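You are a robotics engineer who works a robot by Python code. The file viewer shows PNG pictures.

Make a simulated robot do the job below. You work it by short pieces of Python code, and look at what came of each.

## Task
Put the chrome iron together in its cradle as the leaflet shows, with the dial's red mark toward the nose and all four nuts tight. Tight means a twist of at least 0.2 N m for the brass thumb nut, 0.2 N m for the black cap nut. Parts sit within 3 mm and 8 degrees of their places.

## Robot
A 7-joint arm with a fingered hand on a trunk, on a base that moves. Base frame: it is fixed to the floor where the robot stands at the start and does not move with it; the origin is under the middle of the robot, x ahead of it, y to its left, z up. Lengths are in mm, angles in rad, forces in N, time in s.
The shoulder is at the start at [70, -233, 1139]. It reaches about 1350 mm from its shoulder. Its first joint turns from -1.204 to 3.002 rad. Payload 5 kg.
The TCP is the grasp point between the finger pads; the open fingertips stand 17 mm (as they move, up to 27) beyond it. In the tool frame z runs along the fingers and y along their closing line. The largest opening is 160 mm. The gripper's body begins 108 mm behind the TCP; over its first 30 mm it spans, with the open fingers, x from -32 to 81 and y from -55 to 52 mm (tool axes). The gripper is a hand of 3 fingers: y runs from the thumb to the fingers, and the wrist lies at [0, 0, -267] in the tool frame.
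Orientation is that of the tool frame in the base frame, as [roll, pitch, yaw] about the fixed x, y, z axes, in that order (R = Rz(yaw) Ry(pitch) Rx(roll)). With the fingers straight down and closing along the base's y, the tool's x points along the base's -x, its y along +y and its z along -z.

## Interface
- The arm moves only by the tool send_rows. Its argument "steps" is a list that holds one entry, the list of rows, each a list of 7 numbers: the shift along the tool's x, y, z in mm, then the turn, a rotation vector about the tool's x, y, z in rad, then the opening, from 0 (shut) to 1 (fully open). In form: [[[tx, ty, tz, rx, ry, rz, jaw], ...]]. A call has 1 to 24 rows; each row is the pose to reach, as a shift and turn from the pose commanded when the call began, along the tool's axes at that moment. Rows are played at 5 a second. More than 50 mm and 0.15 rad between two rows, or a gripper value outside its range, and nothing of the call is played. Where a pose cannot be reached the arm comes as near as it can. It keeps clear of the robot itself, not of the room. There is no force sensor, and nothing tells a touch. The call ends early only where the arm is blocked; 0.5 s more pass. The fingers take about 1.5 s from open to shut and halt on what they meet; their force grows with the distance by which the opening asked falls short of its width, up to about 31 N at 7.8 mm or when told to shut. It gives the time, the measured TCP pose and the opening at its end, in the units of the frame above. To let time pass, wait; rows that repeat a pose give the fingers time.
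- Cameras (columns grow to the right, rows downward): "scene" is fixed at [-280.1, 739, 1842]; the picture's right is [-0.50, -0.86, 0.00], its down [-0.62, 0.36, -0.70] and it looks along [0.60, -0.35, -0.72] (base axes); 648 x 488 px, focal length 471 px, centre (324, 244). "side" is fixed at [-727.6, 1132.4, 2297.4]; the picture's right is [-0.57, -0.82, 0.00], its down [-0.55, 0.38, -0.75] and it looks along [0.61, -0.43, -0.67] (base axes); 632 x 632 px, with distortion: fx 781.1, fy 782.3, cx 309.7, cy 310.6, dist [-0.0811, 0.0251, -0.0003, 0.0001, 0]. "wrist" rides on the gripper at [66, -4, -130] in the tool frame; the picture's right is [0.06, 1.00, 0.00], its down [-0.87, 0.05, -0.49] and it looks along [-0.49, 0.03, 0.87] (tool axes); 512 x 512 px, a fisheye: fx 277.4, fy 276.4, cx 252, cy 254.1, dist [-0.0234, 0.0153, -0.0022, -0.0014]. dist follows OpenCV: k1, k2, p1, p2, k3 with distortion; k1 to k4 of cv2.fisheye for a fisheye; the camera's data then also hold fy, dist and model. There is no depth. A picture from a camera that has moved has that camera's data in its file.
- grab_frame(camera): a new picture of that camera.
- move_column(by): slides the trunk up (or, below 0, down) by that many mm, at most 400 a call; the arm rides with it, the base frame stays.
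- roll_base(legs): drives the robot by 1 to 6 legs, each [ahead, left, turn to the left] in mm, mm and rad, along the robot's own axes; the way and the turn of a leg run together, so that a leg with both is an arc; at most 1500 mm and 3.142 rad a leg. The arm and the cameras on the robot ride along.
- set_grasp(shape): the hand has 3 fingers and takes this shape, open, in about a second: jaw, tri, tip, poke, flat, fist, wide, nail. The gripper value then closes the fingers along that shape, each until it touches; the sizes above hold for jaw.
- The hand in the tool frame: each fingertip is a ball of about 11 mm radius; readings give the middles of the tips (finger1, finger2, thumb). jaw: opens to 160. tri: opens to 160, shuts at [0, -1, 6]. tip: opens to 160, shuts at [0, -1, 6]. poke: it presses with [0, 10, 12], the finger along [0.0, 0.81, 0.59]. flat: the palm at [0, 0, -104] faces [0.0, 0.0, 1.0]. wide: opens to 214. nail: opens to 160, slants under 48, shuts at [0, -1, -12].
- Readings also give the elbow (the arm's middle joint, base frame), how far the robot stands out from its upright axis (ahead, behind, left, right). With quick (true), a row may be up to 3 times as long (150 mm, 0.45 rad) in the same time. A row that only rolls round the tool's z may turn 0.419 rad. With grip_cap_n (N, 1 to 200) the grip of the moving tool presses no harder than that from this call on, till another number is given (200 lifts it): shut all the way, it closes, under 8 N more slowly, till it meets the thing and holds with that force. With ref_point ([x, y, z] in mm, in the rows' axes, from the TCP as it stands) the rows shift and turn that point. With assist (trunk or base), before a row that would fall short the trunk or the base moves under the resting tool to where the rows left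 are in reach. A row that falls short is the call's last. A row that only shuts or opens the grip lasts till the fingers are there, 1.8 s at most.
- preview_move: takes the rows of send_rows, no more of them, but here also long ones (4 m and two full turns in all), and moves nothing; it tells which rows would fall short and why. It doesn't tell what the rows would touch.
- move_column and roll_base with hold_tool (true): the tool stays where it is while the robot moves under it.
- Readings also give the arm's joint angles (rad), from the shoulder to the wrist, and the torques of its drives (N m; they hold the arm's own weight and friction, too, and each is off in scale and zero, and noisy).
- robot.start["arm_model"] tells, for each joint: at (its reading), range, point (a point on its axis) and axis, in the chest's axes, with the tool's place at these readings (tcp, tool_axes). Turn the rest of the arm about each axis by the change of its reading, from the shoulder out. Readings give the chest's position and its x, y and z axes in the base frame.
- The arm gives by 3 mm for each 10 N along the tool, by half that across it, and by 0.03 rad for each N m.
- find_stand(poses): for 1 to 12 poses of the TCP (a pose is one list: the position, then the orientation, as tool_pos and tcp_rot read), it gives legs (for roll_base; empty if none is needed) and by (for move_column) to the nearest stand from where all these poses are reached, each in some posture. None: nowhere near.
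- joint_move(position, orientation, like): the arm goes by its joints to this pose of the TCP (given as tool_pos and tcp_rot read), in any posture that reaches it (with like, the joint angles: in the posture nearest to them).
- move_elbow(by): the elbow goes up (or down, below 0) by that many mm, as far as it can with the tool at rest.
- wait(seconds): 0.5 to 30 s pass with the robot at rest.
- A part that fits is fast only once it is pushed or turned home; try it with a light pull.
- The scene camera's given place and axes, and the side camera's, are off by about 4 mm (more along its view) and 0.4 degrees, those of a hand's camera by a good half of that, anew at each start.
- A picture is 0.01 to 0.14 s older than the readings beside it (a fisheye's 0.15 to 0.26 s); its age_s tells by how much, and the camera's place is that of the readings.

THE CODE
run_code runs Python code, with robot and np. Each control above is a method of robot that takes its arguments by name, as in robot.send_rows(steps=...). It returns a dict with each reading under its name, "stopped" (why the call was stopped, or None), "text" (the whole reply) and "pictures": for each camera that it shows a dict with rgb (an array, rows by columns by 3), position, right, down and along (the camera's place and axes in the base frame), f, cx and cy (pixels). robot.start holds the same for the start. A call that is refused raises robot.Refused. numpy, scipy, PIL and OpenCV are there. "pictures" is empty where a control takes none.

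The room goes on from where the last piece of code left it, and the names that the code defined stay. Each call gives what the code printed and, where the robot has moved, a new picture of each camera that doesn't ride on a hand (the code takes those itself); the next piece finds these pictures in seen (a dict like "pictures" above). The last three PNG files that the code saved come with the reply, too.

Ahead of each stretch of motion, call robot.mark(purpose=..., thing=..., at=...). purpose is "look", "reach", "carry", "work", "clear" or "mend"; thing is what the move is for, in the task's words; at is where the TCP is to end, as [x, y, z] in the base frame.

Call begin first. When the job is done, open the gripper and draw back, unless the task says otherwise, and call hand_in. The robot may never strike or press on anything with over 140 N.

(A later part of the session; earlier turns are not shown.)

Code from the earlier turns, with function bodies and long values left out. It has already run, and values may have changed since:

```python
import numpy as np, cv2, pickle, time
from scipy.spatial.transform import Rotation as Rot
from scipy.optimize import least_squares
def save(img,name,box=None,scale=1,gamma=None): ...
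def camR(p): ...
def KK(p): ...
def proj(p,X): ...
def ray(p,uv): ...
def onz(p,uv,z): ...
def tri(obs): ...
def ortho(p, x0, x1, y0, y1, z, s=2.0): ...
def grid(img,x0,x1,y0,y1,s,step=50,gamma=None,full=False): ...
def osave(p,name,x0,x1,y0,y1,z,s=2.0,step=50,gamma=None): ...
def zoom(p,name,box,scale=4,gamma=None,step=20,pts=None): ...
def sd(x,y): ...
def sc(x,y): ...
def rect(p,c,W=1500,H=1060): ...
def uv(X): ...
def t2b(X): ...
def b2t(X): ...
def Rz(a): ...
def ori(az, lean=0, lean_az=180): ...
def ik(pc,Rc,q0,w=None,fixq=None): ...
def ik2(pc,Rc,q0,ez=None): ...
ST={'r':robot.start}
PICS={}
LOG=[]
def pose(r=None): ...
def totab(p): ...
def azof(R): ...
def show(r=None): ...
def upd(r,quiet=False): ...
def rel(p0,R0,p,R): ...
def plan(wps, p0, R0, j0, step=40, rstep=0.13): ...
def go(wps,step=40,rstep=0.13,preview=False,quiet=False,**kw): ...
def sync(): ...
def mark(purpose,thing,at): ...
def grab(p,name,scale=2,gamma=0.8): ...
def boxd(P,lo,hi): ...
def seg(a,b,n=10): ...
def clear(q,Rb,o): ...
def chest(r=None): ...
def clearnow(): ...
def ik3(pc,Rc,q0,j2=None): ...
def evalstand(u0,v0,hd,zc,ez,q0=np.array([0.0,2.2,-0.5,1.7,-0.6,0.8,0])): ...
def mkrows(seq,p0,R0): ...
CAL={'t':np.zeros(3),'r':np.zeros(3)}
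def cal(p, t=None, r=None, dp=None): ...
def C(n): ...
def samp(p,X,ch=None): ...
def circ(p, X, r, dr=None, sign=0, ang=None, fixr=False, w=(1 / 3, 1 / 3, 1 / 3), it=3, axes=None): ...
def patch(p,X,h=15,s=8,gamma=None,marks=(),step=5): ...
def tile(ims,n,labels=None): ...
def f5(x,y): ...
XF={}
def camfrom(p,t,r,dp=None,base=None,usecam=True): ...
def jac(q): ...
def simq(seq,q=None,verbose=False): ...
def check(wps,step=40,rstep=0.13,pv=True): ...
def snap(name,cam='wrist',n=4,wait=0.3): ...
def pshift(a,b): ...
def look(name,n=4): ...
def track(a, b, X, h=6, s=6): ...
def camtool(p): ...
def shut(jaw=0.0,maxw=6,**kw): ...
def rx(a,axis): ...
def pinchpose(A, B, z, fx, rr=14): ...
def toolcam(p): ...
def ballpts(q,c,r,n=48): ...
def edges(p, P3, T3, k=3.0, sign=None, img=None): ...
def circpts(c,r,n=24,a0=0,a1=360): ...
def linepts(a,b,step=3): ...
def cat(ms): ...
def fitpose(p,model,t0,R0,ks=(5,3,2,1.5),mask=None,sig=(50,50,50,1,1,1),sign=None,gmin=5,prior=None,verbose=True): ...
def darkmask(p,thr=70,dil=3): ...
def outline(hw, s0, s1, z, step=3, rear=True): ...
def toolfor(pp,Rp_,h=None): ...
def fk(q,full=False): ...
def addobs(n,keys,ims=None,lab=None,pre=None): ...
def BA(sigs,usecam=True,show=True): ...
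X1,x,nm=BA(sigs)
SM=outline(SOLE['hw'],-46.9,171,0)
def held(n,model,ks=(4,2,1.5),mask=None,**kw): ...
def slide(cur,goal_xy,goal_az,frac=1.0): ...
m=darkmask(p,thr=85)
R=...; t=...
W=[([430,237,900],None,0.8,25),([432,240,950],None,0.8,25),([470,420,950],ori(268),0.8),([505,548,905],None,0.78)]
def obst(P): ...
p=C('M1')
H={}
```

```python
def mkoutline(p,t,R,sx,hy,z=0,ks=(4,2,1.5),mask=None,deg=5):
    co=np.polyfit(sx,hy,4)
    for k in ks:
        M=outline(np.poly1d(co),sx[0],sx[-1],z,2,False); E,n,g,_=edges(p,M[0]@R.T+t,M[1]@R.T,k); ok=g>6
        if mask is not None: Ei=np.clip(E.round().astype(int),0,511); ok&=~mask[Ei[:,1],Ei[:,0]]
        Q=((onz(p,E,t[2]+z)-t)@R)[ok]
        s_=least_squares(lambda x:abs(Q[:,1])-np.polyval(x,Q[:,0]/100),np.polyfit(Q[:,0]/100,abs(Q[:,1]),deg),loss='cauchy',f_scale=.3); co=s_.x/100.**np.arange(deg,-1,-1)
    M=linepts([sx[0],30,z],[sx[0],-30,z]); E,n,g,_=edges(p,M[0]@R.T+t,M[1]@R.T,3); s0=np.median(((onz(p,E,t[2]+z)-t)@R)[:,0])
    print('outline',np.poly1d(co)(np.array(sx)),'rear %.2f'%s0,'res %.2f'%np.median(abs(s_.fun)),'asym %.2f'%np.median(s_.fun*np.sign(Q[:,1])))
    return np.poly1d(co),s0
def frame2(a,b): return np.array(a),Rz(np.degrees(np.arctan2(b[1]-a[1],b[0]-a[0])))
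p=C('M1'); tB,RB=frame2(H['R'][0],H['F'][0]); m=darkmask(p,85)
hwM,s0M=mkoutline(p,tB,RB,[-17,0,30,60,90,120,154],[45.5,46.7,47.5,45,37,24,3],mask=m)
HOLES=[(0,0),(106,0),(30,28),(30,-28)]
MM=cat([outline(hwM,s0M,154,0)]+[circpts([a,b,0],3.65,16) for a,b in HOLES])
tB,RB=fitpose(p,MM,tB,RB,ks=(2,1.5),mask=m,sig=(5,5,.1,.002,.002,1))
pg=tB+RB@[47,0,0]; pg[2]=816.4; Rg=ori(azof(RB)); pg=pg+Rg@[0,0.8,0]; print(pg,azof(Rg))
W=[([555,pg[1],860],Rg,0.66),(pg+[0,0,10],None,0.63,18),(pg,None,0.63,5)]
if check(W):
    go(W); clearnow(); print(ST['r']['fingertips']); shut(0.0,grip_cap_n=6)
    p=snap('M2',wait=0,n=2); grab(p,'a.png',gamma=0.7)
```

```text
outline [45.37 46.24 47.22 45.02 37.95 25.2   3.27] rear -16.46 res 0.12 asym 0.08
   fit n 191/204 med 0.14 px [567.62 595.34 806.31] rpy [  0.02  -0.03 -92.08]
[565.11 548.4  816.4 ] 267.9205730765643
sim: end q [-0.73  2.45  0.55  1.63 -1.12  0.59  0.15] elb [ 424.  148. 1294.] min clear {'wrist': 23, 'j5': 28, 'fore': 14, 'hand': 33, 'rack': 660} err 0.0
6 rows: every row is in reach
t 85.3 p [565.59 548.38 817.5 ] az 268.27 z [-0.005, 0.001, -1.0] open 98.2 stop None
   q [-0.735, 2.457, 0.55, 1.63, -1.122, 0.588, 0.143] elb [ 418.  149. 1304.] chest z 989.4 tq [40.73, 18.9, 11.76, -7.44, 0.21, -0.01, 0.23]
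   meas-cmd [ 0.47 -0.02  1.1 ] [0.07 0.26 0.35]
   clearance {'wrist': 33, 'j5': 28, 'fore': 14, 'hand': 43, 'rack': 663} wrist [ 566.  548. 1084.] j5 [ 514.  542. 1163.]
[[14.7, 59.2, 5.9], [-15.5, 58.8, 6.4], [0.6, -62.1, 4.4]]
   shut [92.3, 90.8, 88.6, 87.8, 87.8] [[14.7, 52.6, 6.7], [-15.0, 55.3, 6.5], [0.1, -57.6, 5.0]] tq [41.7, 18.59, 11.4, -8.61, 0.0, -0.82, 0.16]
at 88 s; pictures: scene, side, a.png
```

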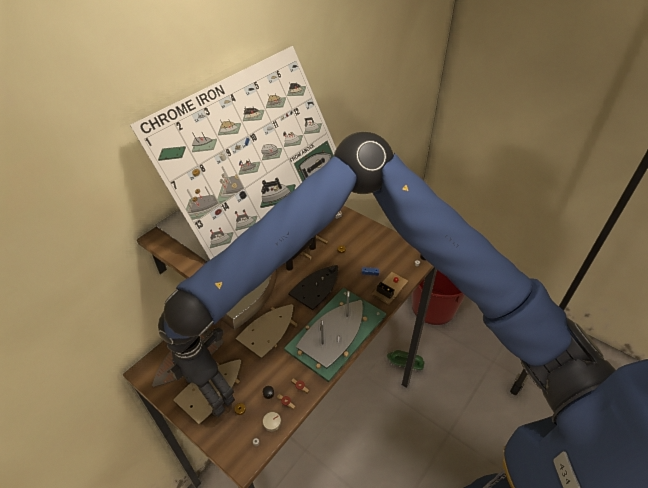

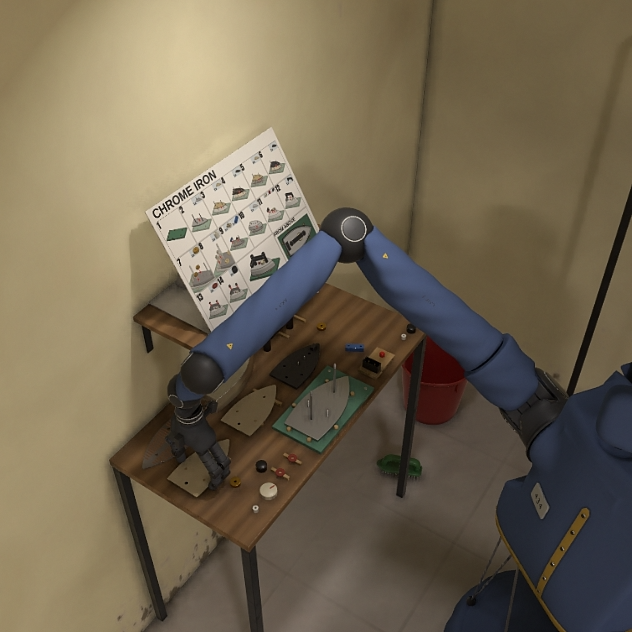

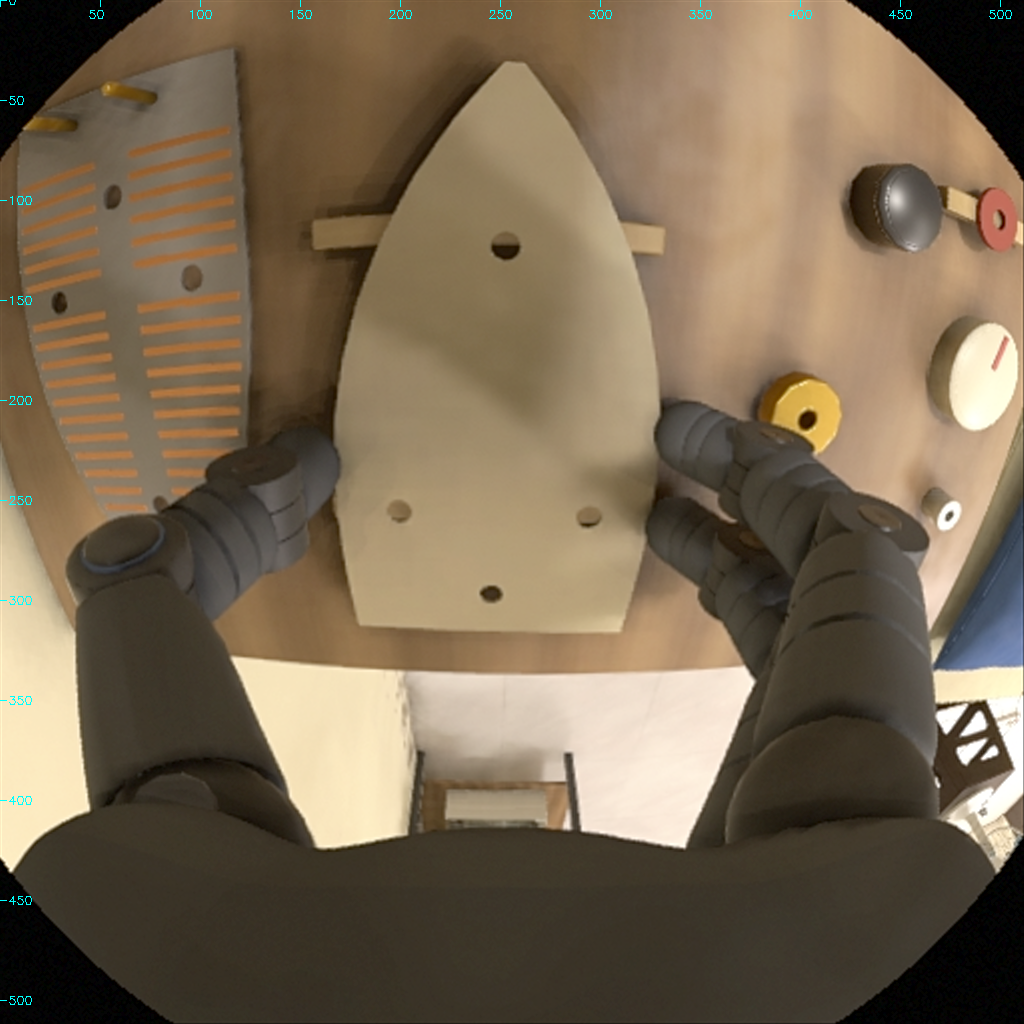

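```python
q=toolcam(PICS['M2']); Rt=PICS['M2']['tR']; HOLD=dict(t=Rt.T@(tB-PICS['M2']['tp']),R=Rt.T@RB)
held('M2',MM)
mark('carry','mica sheet',[427,234,835])
go([(ST['cp']+[0,0,8],None,None,2.7)]); print(ST['r']['fingertips'])
p=snap('M3',wait=0,n=2); held('M3',MM,ks=(8,4,2,1.5)); grab(p,'a.png',gamma=0.7)
```

```text
fit n 178/204 med 0.16 px [-44.28  -0.35  11.01] rpy [-179.55   -0.17   -0.93]
t 89.3 p [564.5  548.91 824.9 ] az 268.10 z [0.004, -0.001, -1.0] open 76.1 stop None
   q [-0.724, 2.461, 0.548, 1.634, -1.127, 0.586, 0.147] elb [ 416.  147. 1304.] chest z 989.9 tq [43.93, 19.47, 13.68, -9.97, -0.19, -0.13, 0.12]
   meas-cmd [-0.61  0.51  0.5 ] [-0.06 -0.2   0.18]
[[14.9, 45.8, 6.8], [-14.9, 49.2, 6.1], [0.1, -51.0, 5.2]]
   fit n 175/204 med 0.17 px [-45.24  -1.25  17.16] rpy [-180.     -0.09   -1.19]
at 89 s; pictures: scene, side, a.png
```

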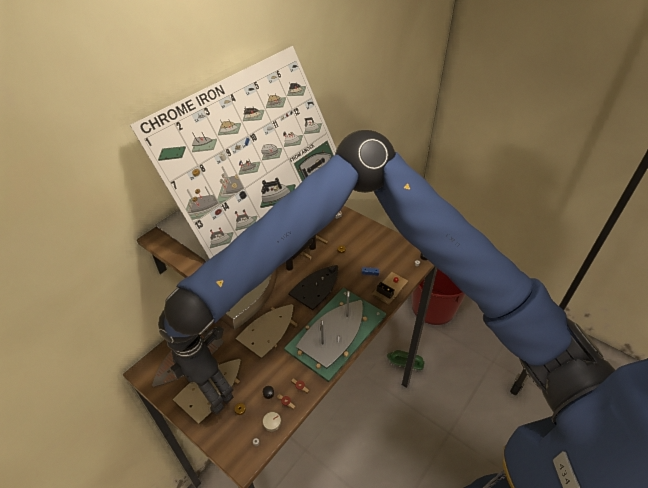

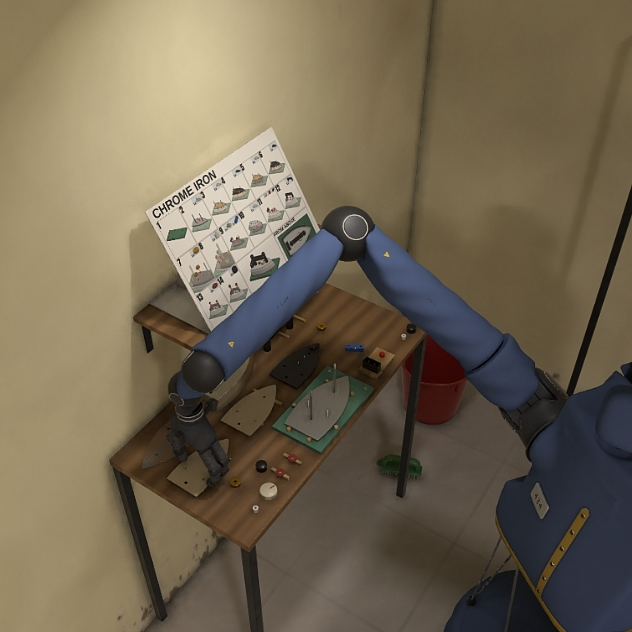

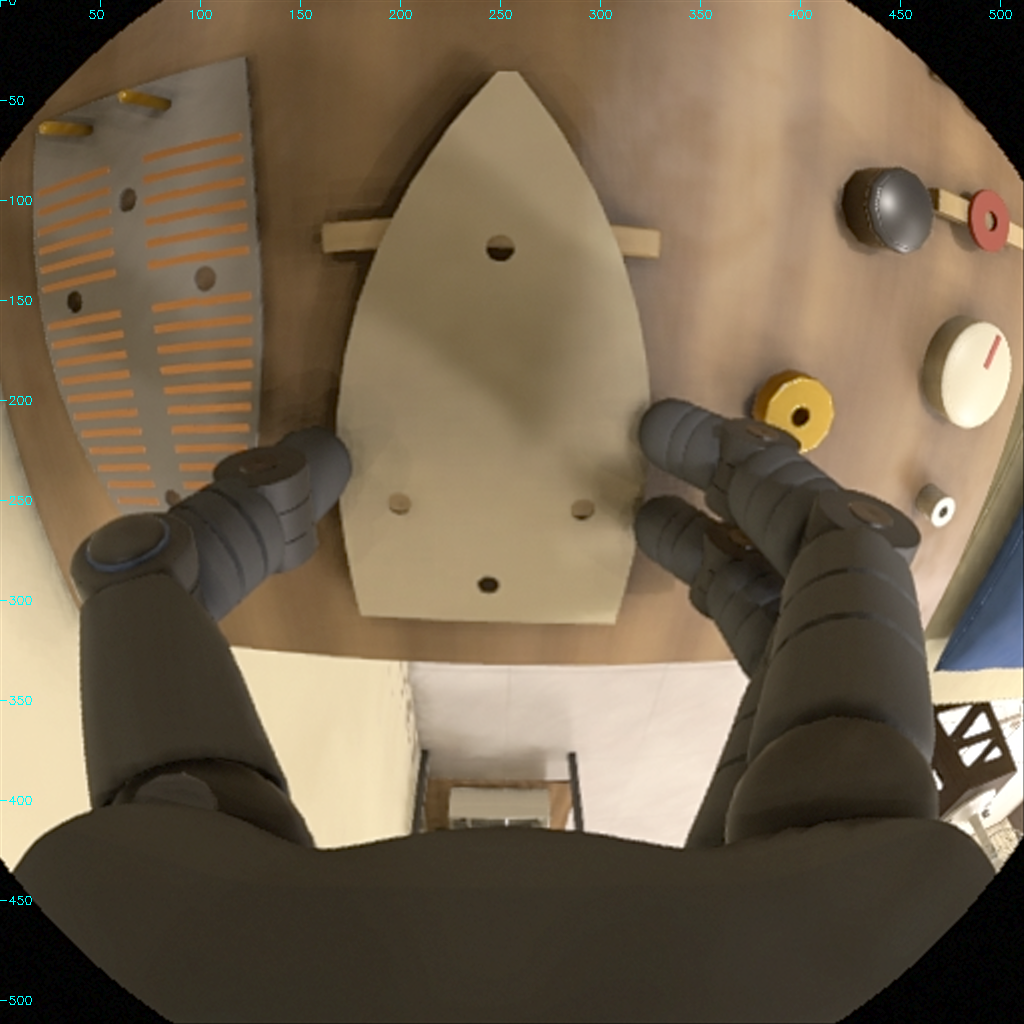

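```python
mark('mend','mica sheet',pg)
Rg2=Rg@Rot.from_euler('x',-0.7,degrees=True).as_matrix(); print((Rg2@np.array([[0,56,6.4],[0,-57,4.9]]).T)[2])
go([(None,Rg2,0.62)],quiet=True); print(ST['r']['opening'],ST['r']['joint torques'])
go([([pg[0],pg[1],817.6],None,0.62,3)]); print(ST['r']['fingertips'])
upd(robot.wait(seconds=0.5),True); print(ST['r']['joint torques'],pose()[0])
shut(0.0,grip_cap_n=12)
p=snap('M2',wait=0,n=2); HOLD['t']=HOLD['t']-[0,0,6]; held('M2',MM); zoom(p,'a.png',(110,180,400,300),4.5,0.6)
```

```text
[-5.72 -5.6 ]
95.3 [45.24, 19.34, 14.17, -10.3, 0.12, -0.09, 0.17]
t 91.2 p [565.47 547.25 819.1 ] az 268.21 z [-0.005, 0.001, -1.0] open 99.3 stop None
   q [-0.733, 2.457, 0.548, 1.63, -1.121, 0.588, 0.145] elb [ 420.  148. 1299.] chest z 989.4 tq [43.78, 18.85, 12.83, -8.61, 0.15, 0.24, 0.09]
   meas-cmd [ 0.36 -1.15  1.5 ] [ 0.04 -0.44  0.29]
[[15.3, 59.1, 5.9], [-15.0, 60.4, 7.2], [-0.2, -62.9, 4.8]]
[44.43, 20.17, 12.91, -8.59, 0.12, 0.36, 0.19] [565.71 547.59 819.5 ]
   shut [58.8, 58.7] [[14.9, 4.5, 5.3], [-15.4, 47.8, 6.1], [0.4, -53.1, 4.3]] tq [43.14, 18.98, 13.47, -10.45, 0.31, -0.24, 0.08]
   fit n 15/204 med 0.12 px [-43.63   0.18   4.85] rpy [178.98  -3.05  -2.79]
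at 97 s; pictures: scene, side, a.png
```

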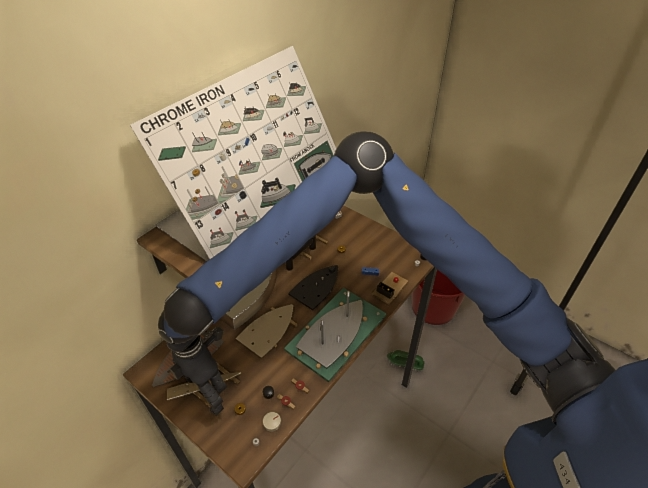

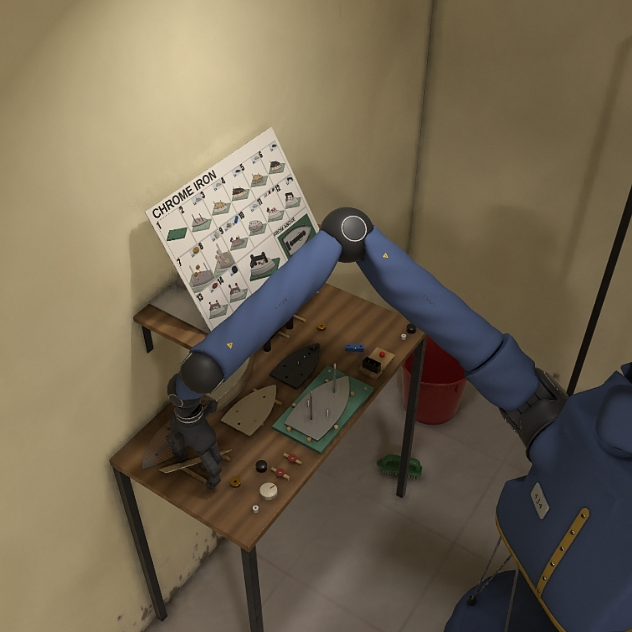

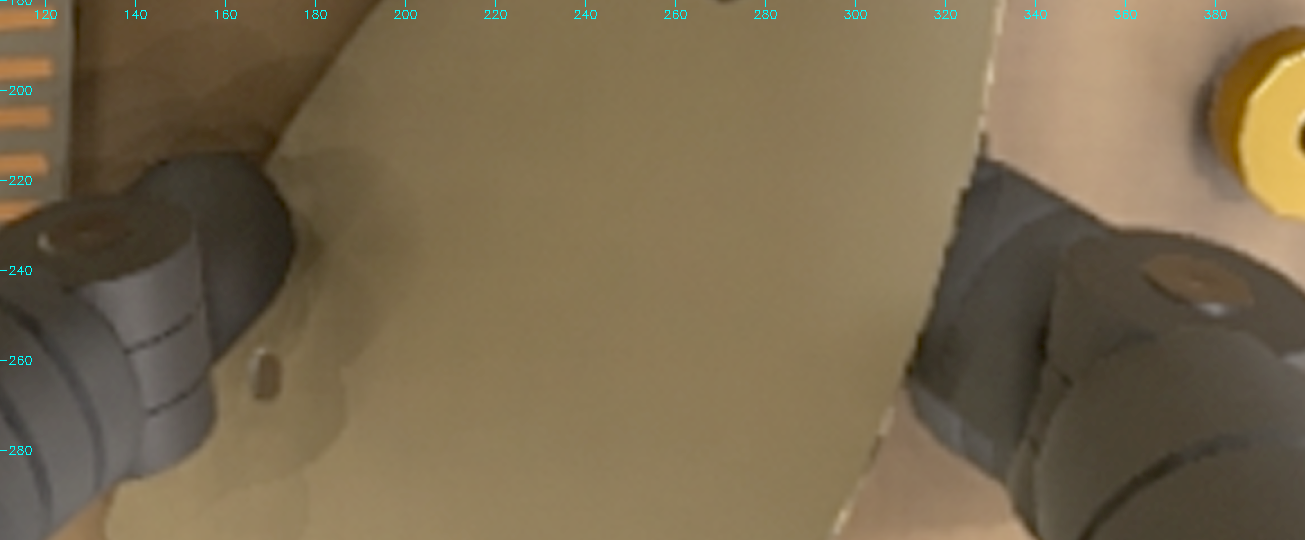

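```python
grab(PICS['M2'],'a.png',gamma=0.7)
zoom(seen['scene'],'b.png',(140,320,270,440),8,0.7)
zoom(seen['side'],'c.png',(130,390,260,510),8,0.7)
for r in LOG[-4:]: print(r['clock'],r['opening'],r['fingertips'],r['joint torques'],r['tool_pos'])
```

```text
91.2 99.3 [[15.3, 59.1, 5.9], [-15.0, 60.4, 7.2], [-0.2, -62.9, 4.8]] [43.78, 18.85, 12.83, -8.61, 0.15, 0.24, 0.09] [329.3, 714.7, 819.1]
91.8 99.2 [[15.3, 59.1, 5.9], [-15.0, 60.4, 7.2], [0.7, -61.7, 4.3]] [44.43, 20.17, 12.91, -8.59, 0.12, 0.36, 0.19] [329.4, 715.1, 819.5]
96.3 58.8 [[14.9, 4.5, 5.3], [-15.4, 47.8, 6.1], [0.4, -53.1, 4.3]] [43.24, 19.61, 12.89, -9.74, 0.24, -0.24, 0.09] [328.9, 715.1, 819.4]
96.8 58.7 [[14.9, 4.5, 5.3], [-15.4, 47.8, 6.1], [0.4, -53.1, 4.3]] [43.14, 18.98, 13.47, -10.45, 0.31, -0.24, 0.08] [328.9, 715.1, 819.5]
at 97 s; pictures: a.png, b.png, c.png
```

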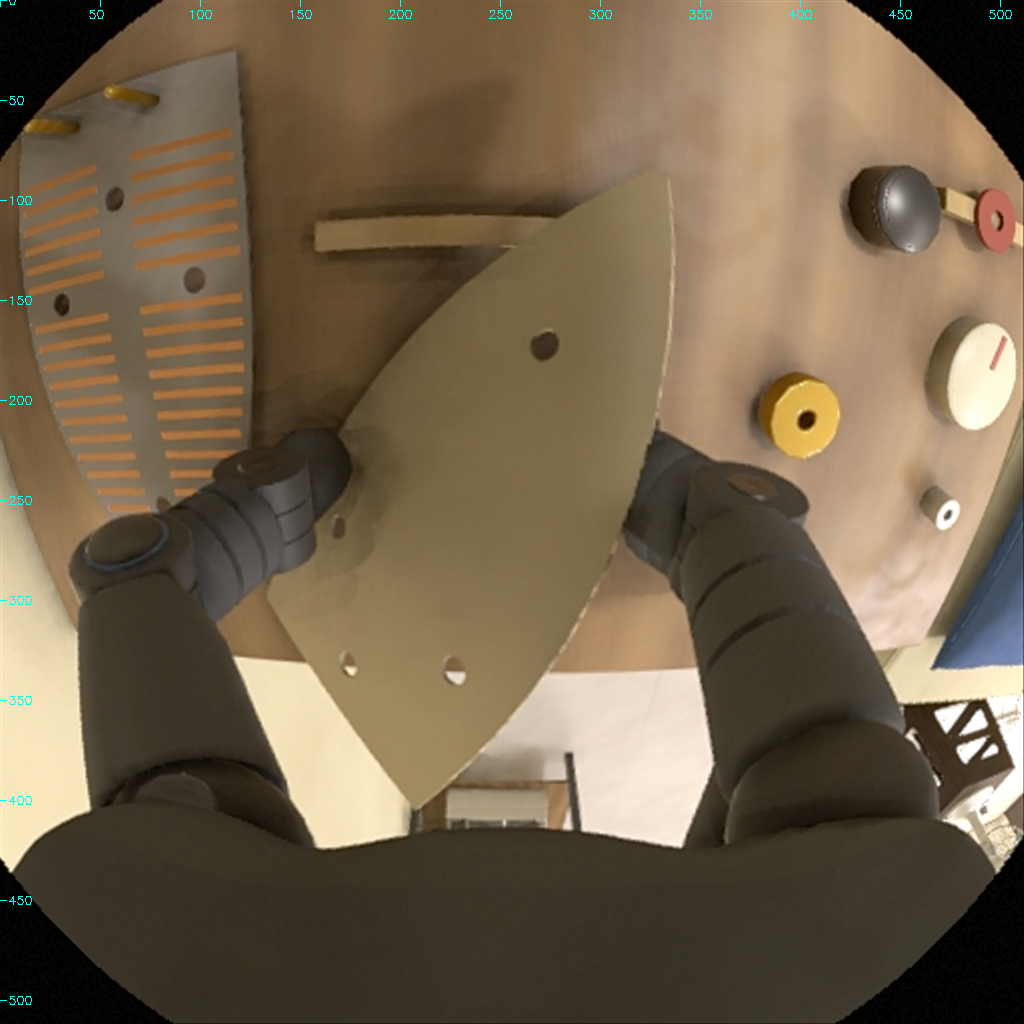

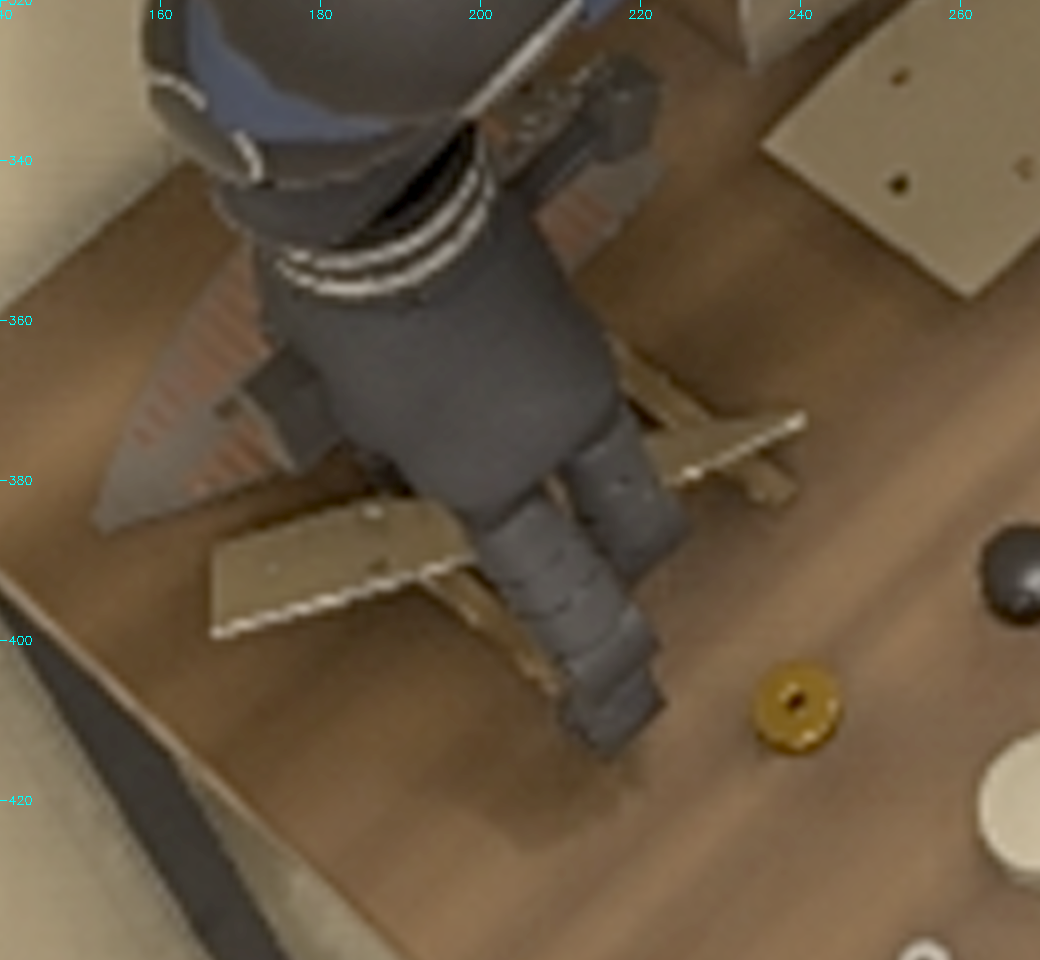

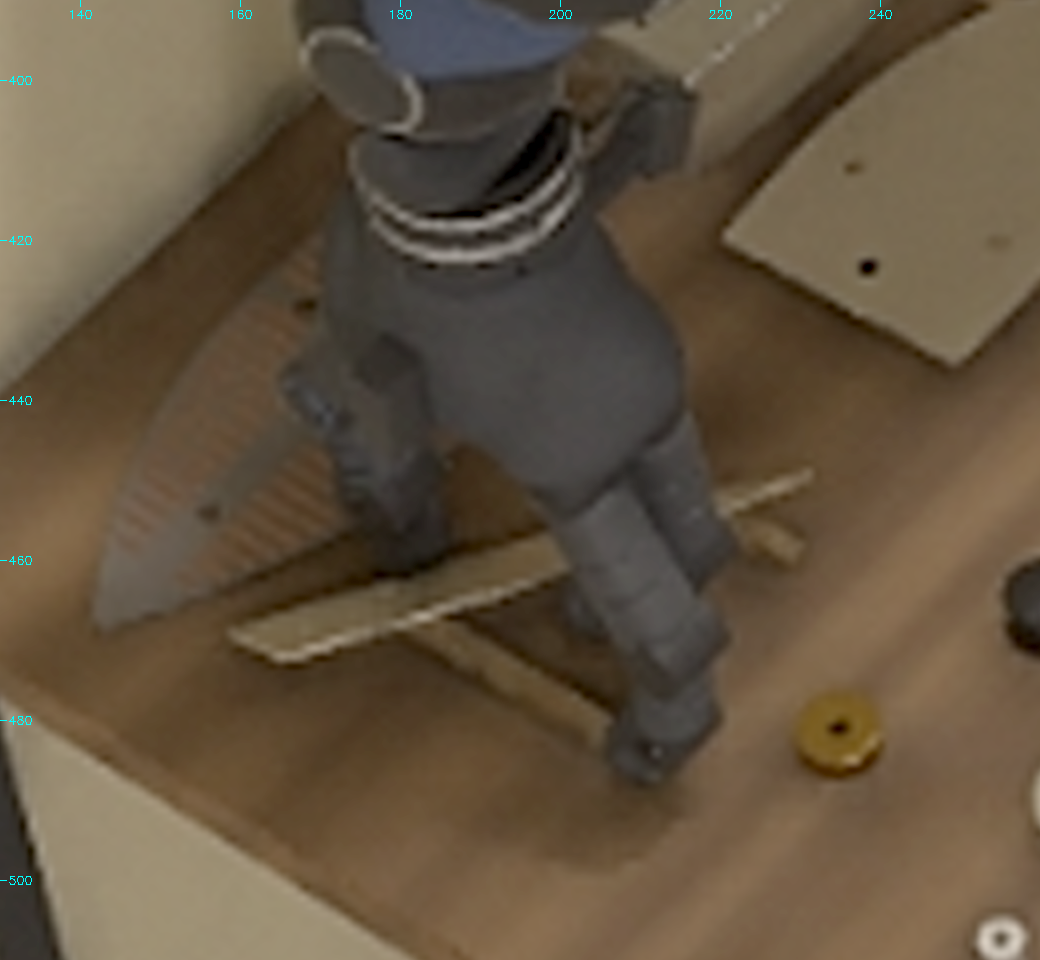

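```python
seq=[(None,None,j) for j in np.linspace(0.06,0.66,13)]
go(seq,grip_cap_n=12); print(ST['r']['fingertips'])
go([(ST['cp']+[0,0,32],Rg,0.66,16)])
p=look('M4',2); grab(p,'a.png',gamma=0.7)
```

```text
t 100.5 p [564.6  548.34 818.2 ] az 268.10 z [-0.01, 0.0, -1.0] open 114.4 stop None
   q [-0.735, 2.459, 0.548, 1.628, -1.121, 0.592, 0.145] elb [ 417.  146. 1304.] chest z 989.4 tq [45.14, 19.41, 13.68, -9.59, 0.11, 0.28, 0.19]
   meas-cmd [-0.51 -0.07  0.6 ] [-0.01 -0.15  0.18]
[[15.6, 64.0, 7.2], [-15.5, 62.9, 5.9], [0.2, -80.3, 4.9]]
t 101.6 p [566.79 550.38 850.7 ] az 268.15 z [-0.001, 0.0, -1.0] open 110.0 stop None
   q [-0.703, 2.471, 0.559, 1.609, -1.164, 0.616, 0.119] elb [ 412.  146. 1311.] chest z 987.5 tq [46.08, 20.44, 13.89, -10.85, -0.14, 0.02, 0.07]
   meas-cmd [1.68 1.98 1.1 ] [0.   0.03 0.23]
at 102 s; pictures: scene, side, a.png
```

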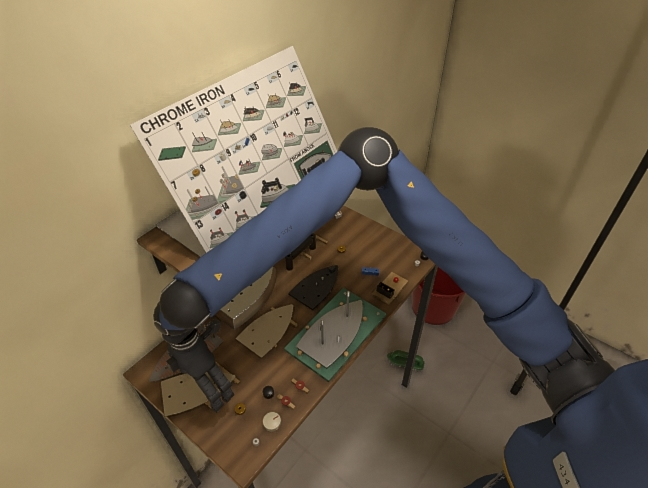

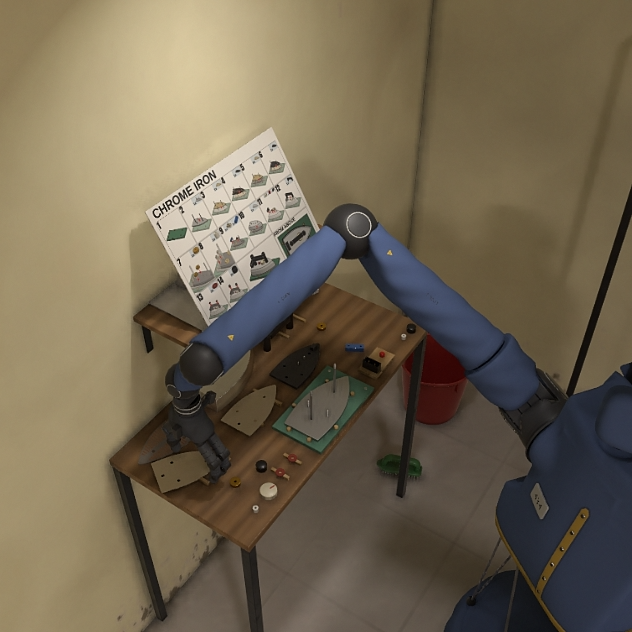

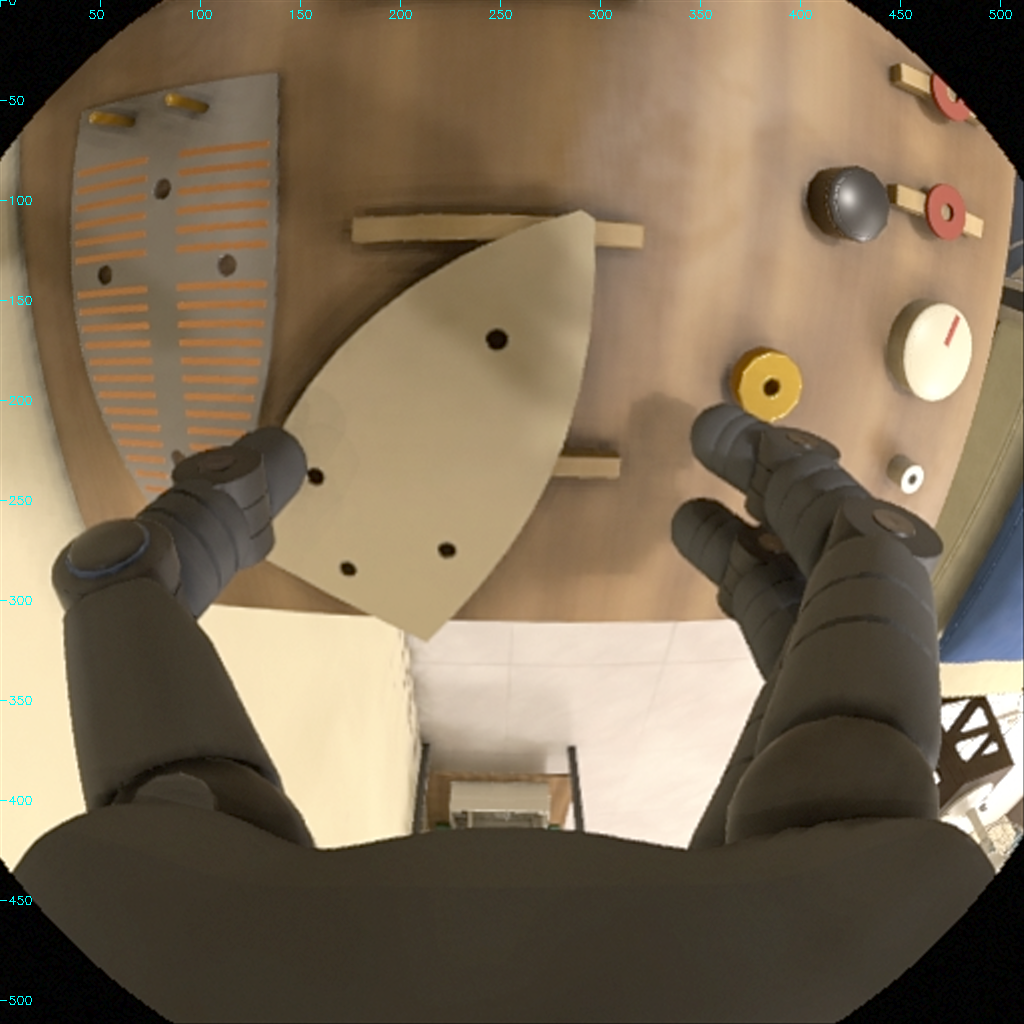

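```python
def pnp(p,P3,uvs,t0,R0,sig=(50,50,50,1,1,1)):
    P3=np.array(P3,float); uvs=np.array(uvs,float)
    f=lambda x:np.r_[((proj(p,P3@(Rot.from_rotvec(x[3:]).as_matrix()@R0).T+t0+x[:3])-uvs)/0.7).ravel(),x/np.array(sig)]
    s_=least_squares(f,np.zeros(6)); return t0+s_.x[:3],Rot.from_rotvec(s_.x[3:]).as_matrix()@R0
p=C('M4'); m=darkmask(p,85)
tB,RB=pnp(p,[[0,0,0],[106,0,0],[30,28,0],[30,-28,0],[155,0,0]],[(174.5,284.5),(248.5,169.5),(158,238),(223.5,275),(293,106)],np.array([610,620,803.]),Rz(240))
tB,RB=fitpose(p,MM,tB,RB,ks=(3,2,1.5),mask=m)
print(np.array([[-16.5,45,0],[-16.5,-45,0],[50,46,0],[50,-46,0],[155,0,0],[50,0,0]])@RB.T+tB)
r=upd(robot.set_grasp(shape='nail')); print(r['fingertips']); ST['jaw']=1.0
go([(None,None,0.28)]); print(ST['r']['fingertips'])
p=look('N1',3); grab(p,'a.png',gamma=0.6); zoom(seen['side'],'b.png',(160,390,250,490),10,0.6)
```

```text
fit n 176/204 med 0.13 px [625.1  609.36 807.81] rpy [   0.11   -0.02 -122.3 ]
[[671.95 599.26 807.89]
 [595.88 647.36 807.72]
 [637.26 542.52 807.92]
 [559.5  591.68 807.75]
 [542.27 478.35 807.88]
 [598.38 567.1  807.83]]
t 103.0 p [566.62 550.23 850.6 ] az 268.15 z [-0.001, -0.002, -1.0] open 159.6 stop None
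   q [-0.703, 2.471, 0.557, 1.609, -1.164, 0.618, 0.119] elb [ 412.  146. 1311.] chest z 987.5 tq [45.85, 19.48, 14.02, -11.38, 0.02, -0.13, 0.12]
[[14.8, 90.7, 6.4], [-14.9, 89.0, 6.6], [-0.6, -90.9, 5.7]]
t 105.6 p [566.72 550.2  850.6 ] az 268.15 z [-0.001, -0.002, -1.0] open 46.7 stop None
   q [-0.703, 2.471, 0.557, 1.609, -1.164, 0.618, 0.119] elb [ 412.  146. 1311.] chest z 987.5 tq [45.7, 20.13, 13.9, -10.89, -0.02, -0.06, 0.09]
   meas-cmd [1.61 1.79 1.  ] [-0.11  0.04  0.23]
[[15.3, 32.3, -11.8], [-15.4, 33.0, -11.9], [0.1, -34.1, -12.0]]
at 106 s; pictures: scene, side, a.png, b.png
```

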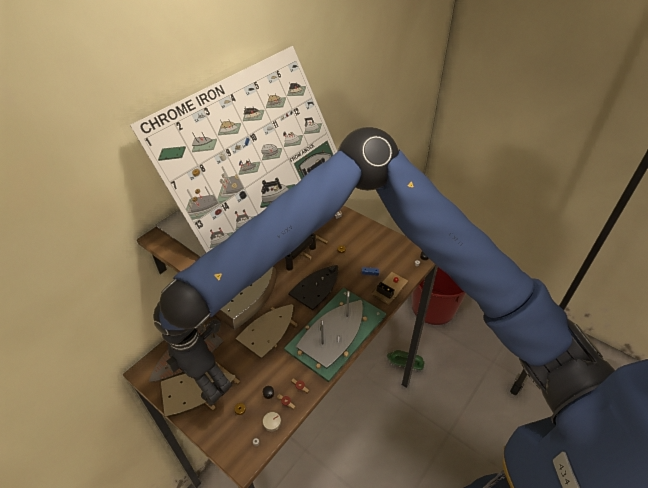

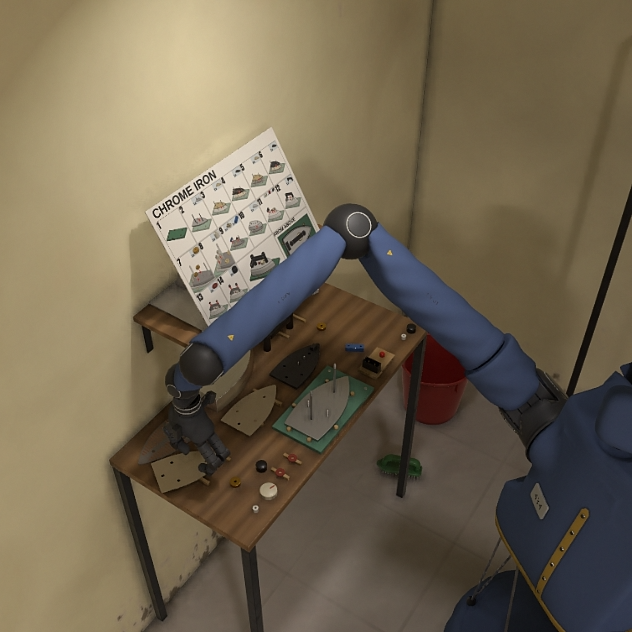

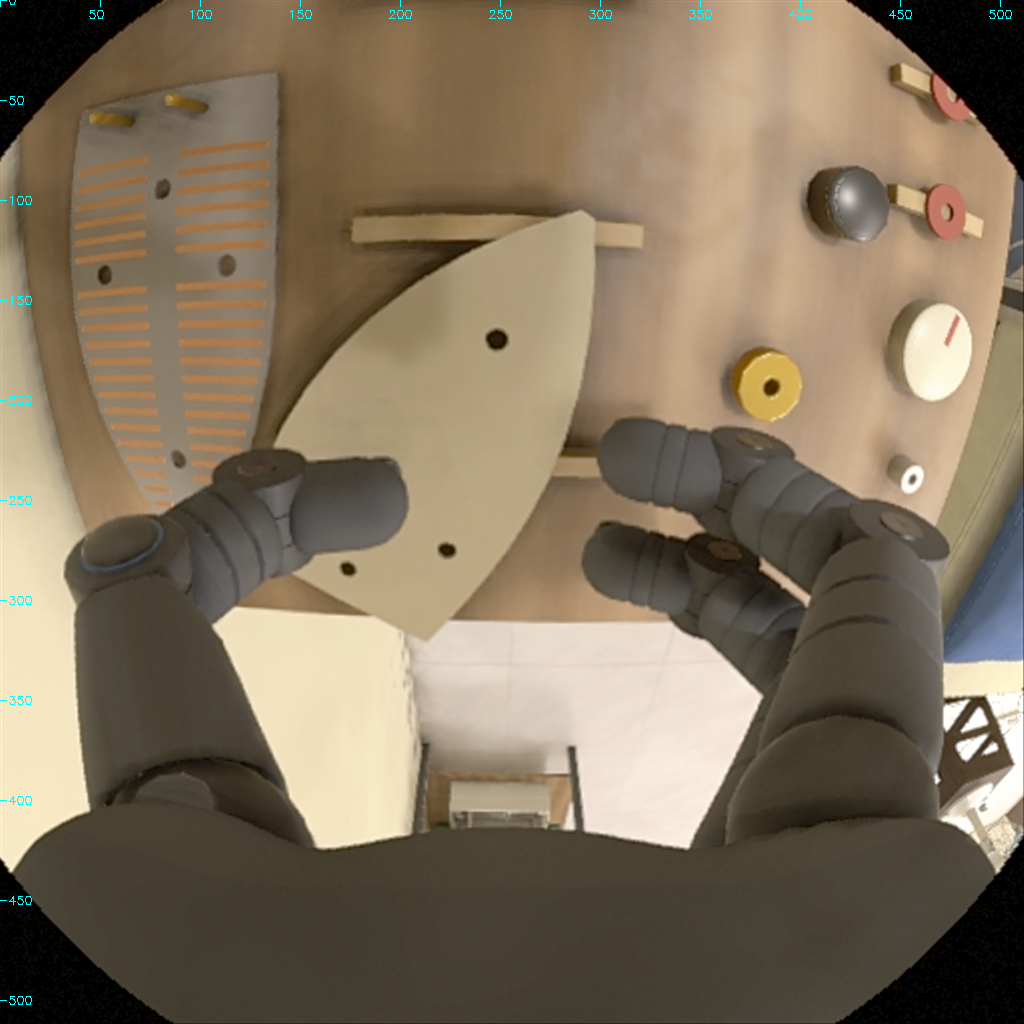

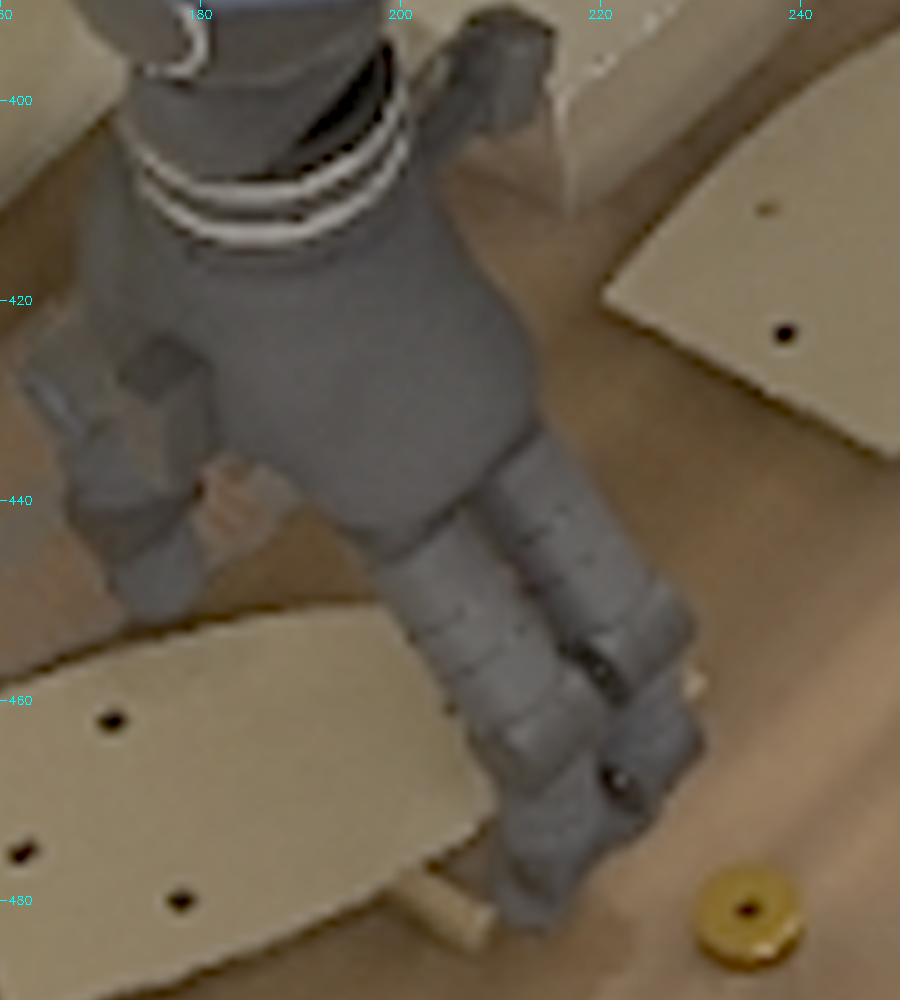

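```python
q=toolcam(PICS['N1']); P_=np.vstack([ballpts(q,t,11,24) for t in [[15,32.6,-12],[-15,32.6,-12],[0,-34,-12]]])
zoom(q,'a.png',(100,200,220,300),10,0.5,10,P_); zoom(q,'b.png',(280,195,400,315),9,0.5,10,P_)
def onx(q,uv,x):
    d=ray(q,uv); o=q['position']; return o+d*((x-o[0])/d[:,0])[:,None]
print('DIP',onx(q,[(129,234)],14),onx(q,[(376,220)],27),onx(q,[(358,275)],-3))
print('PIP',onx(q,[(61,272)],16),onx(q,[(449,263)],29))
print(LOG[-4]['fingertips'])
```

```text
DIP [[ 14.   -55.92 -22.68]] [[ 27.    55.84 -21.32]] [[ -3.    54.29 -21.23]]
PIP [[ 16.   -69.9  -59.72]] [[ 29.    69.58 -61.35]]
[[15.0, 62.4, 6.1], [-15.5, 62.9, 5.9], [0.0, -64.9, 5.1]]
at 106 s; pictures: a.png, b.png
```

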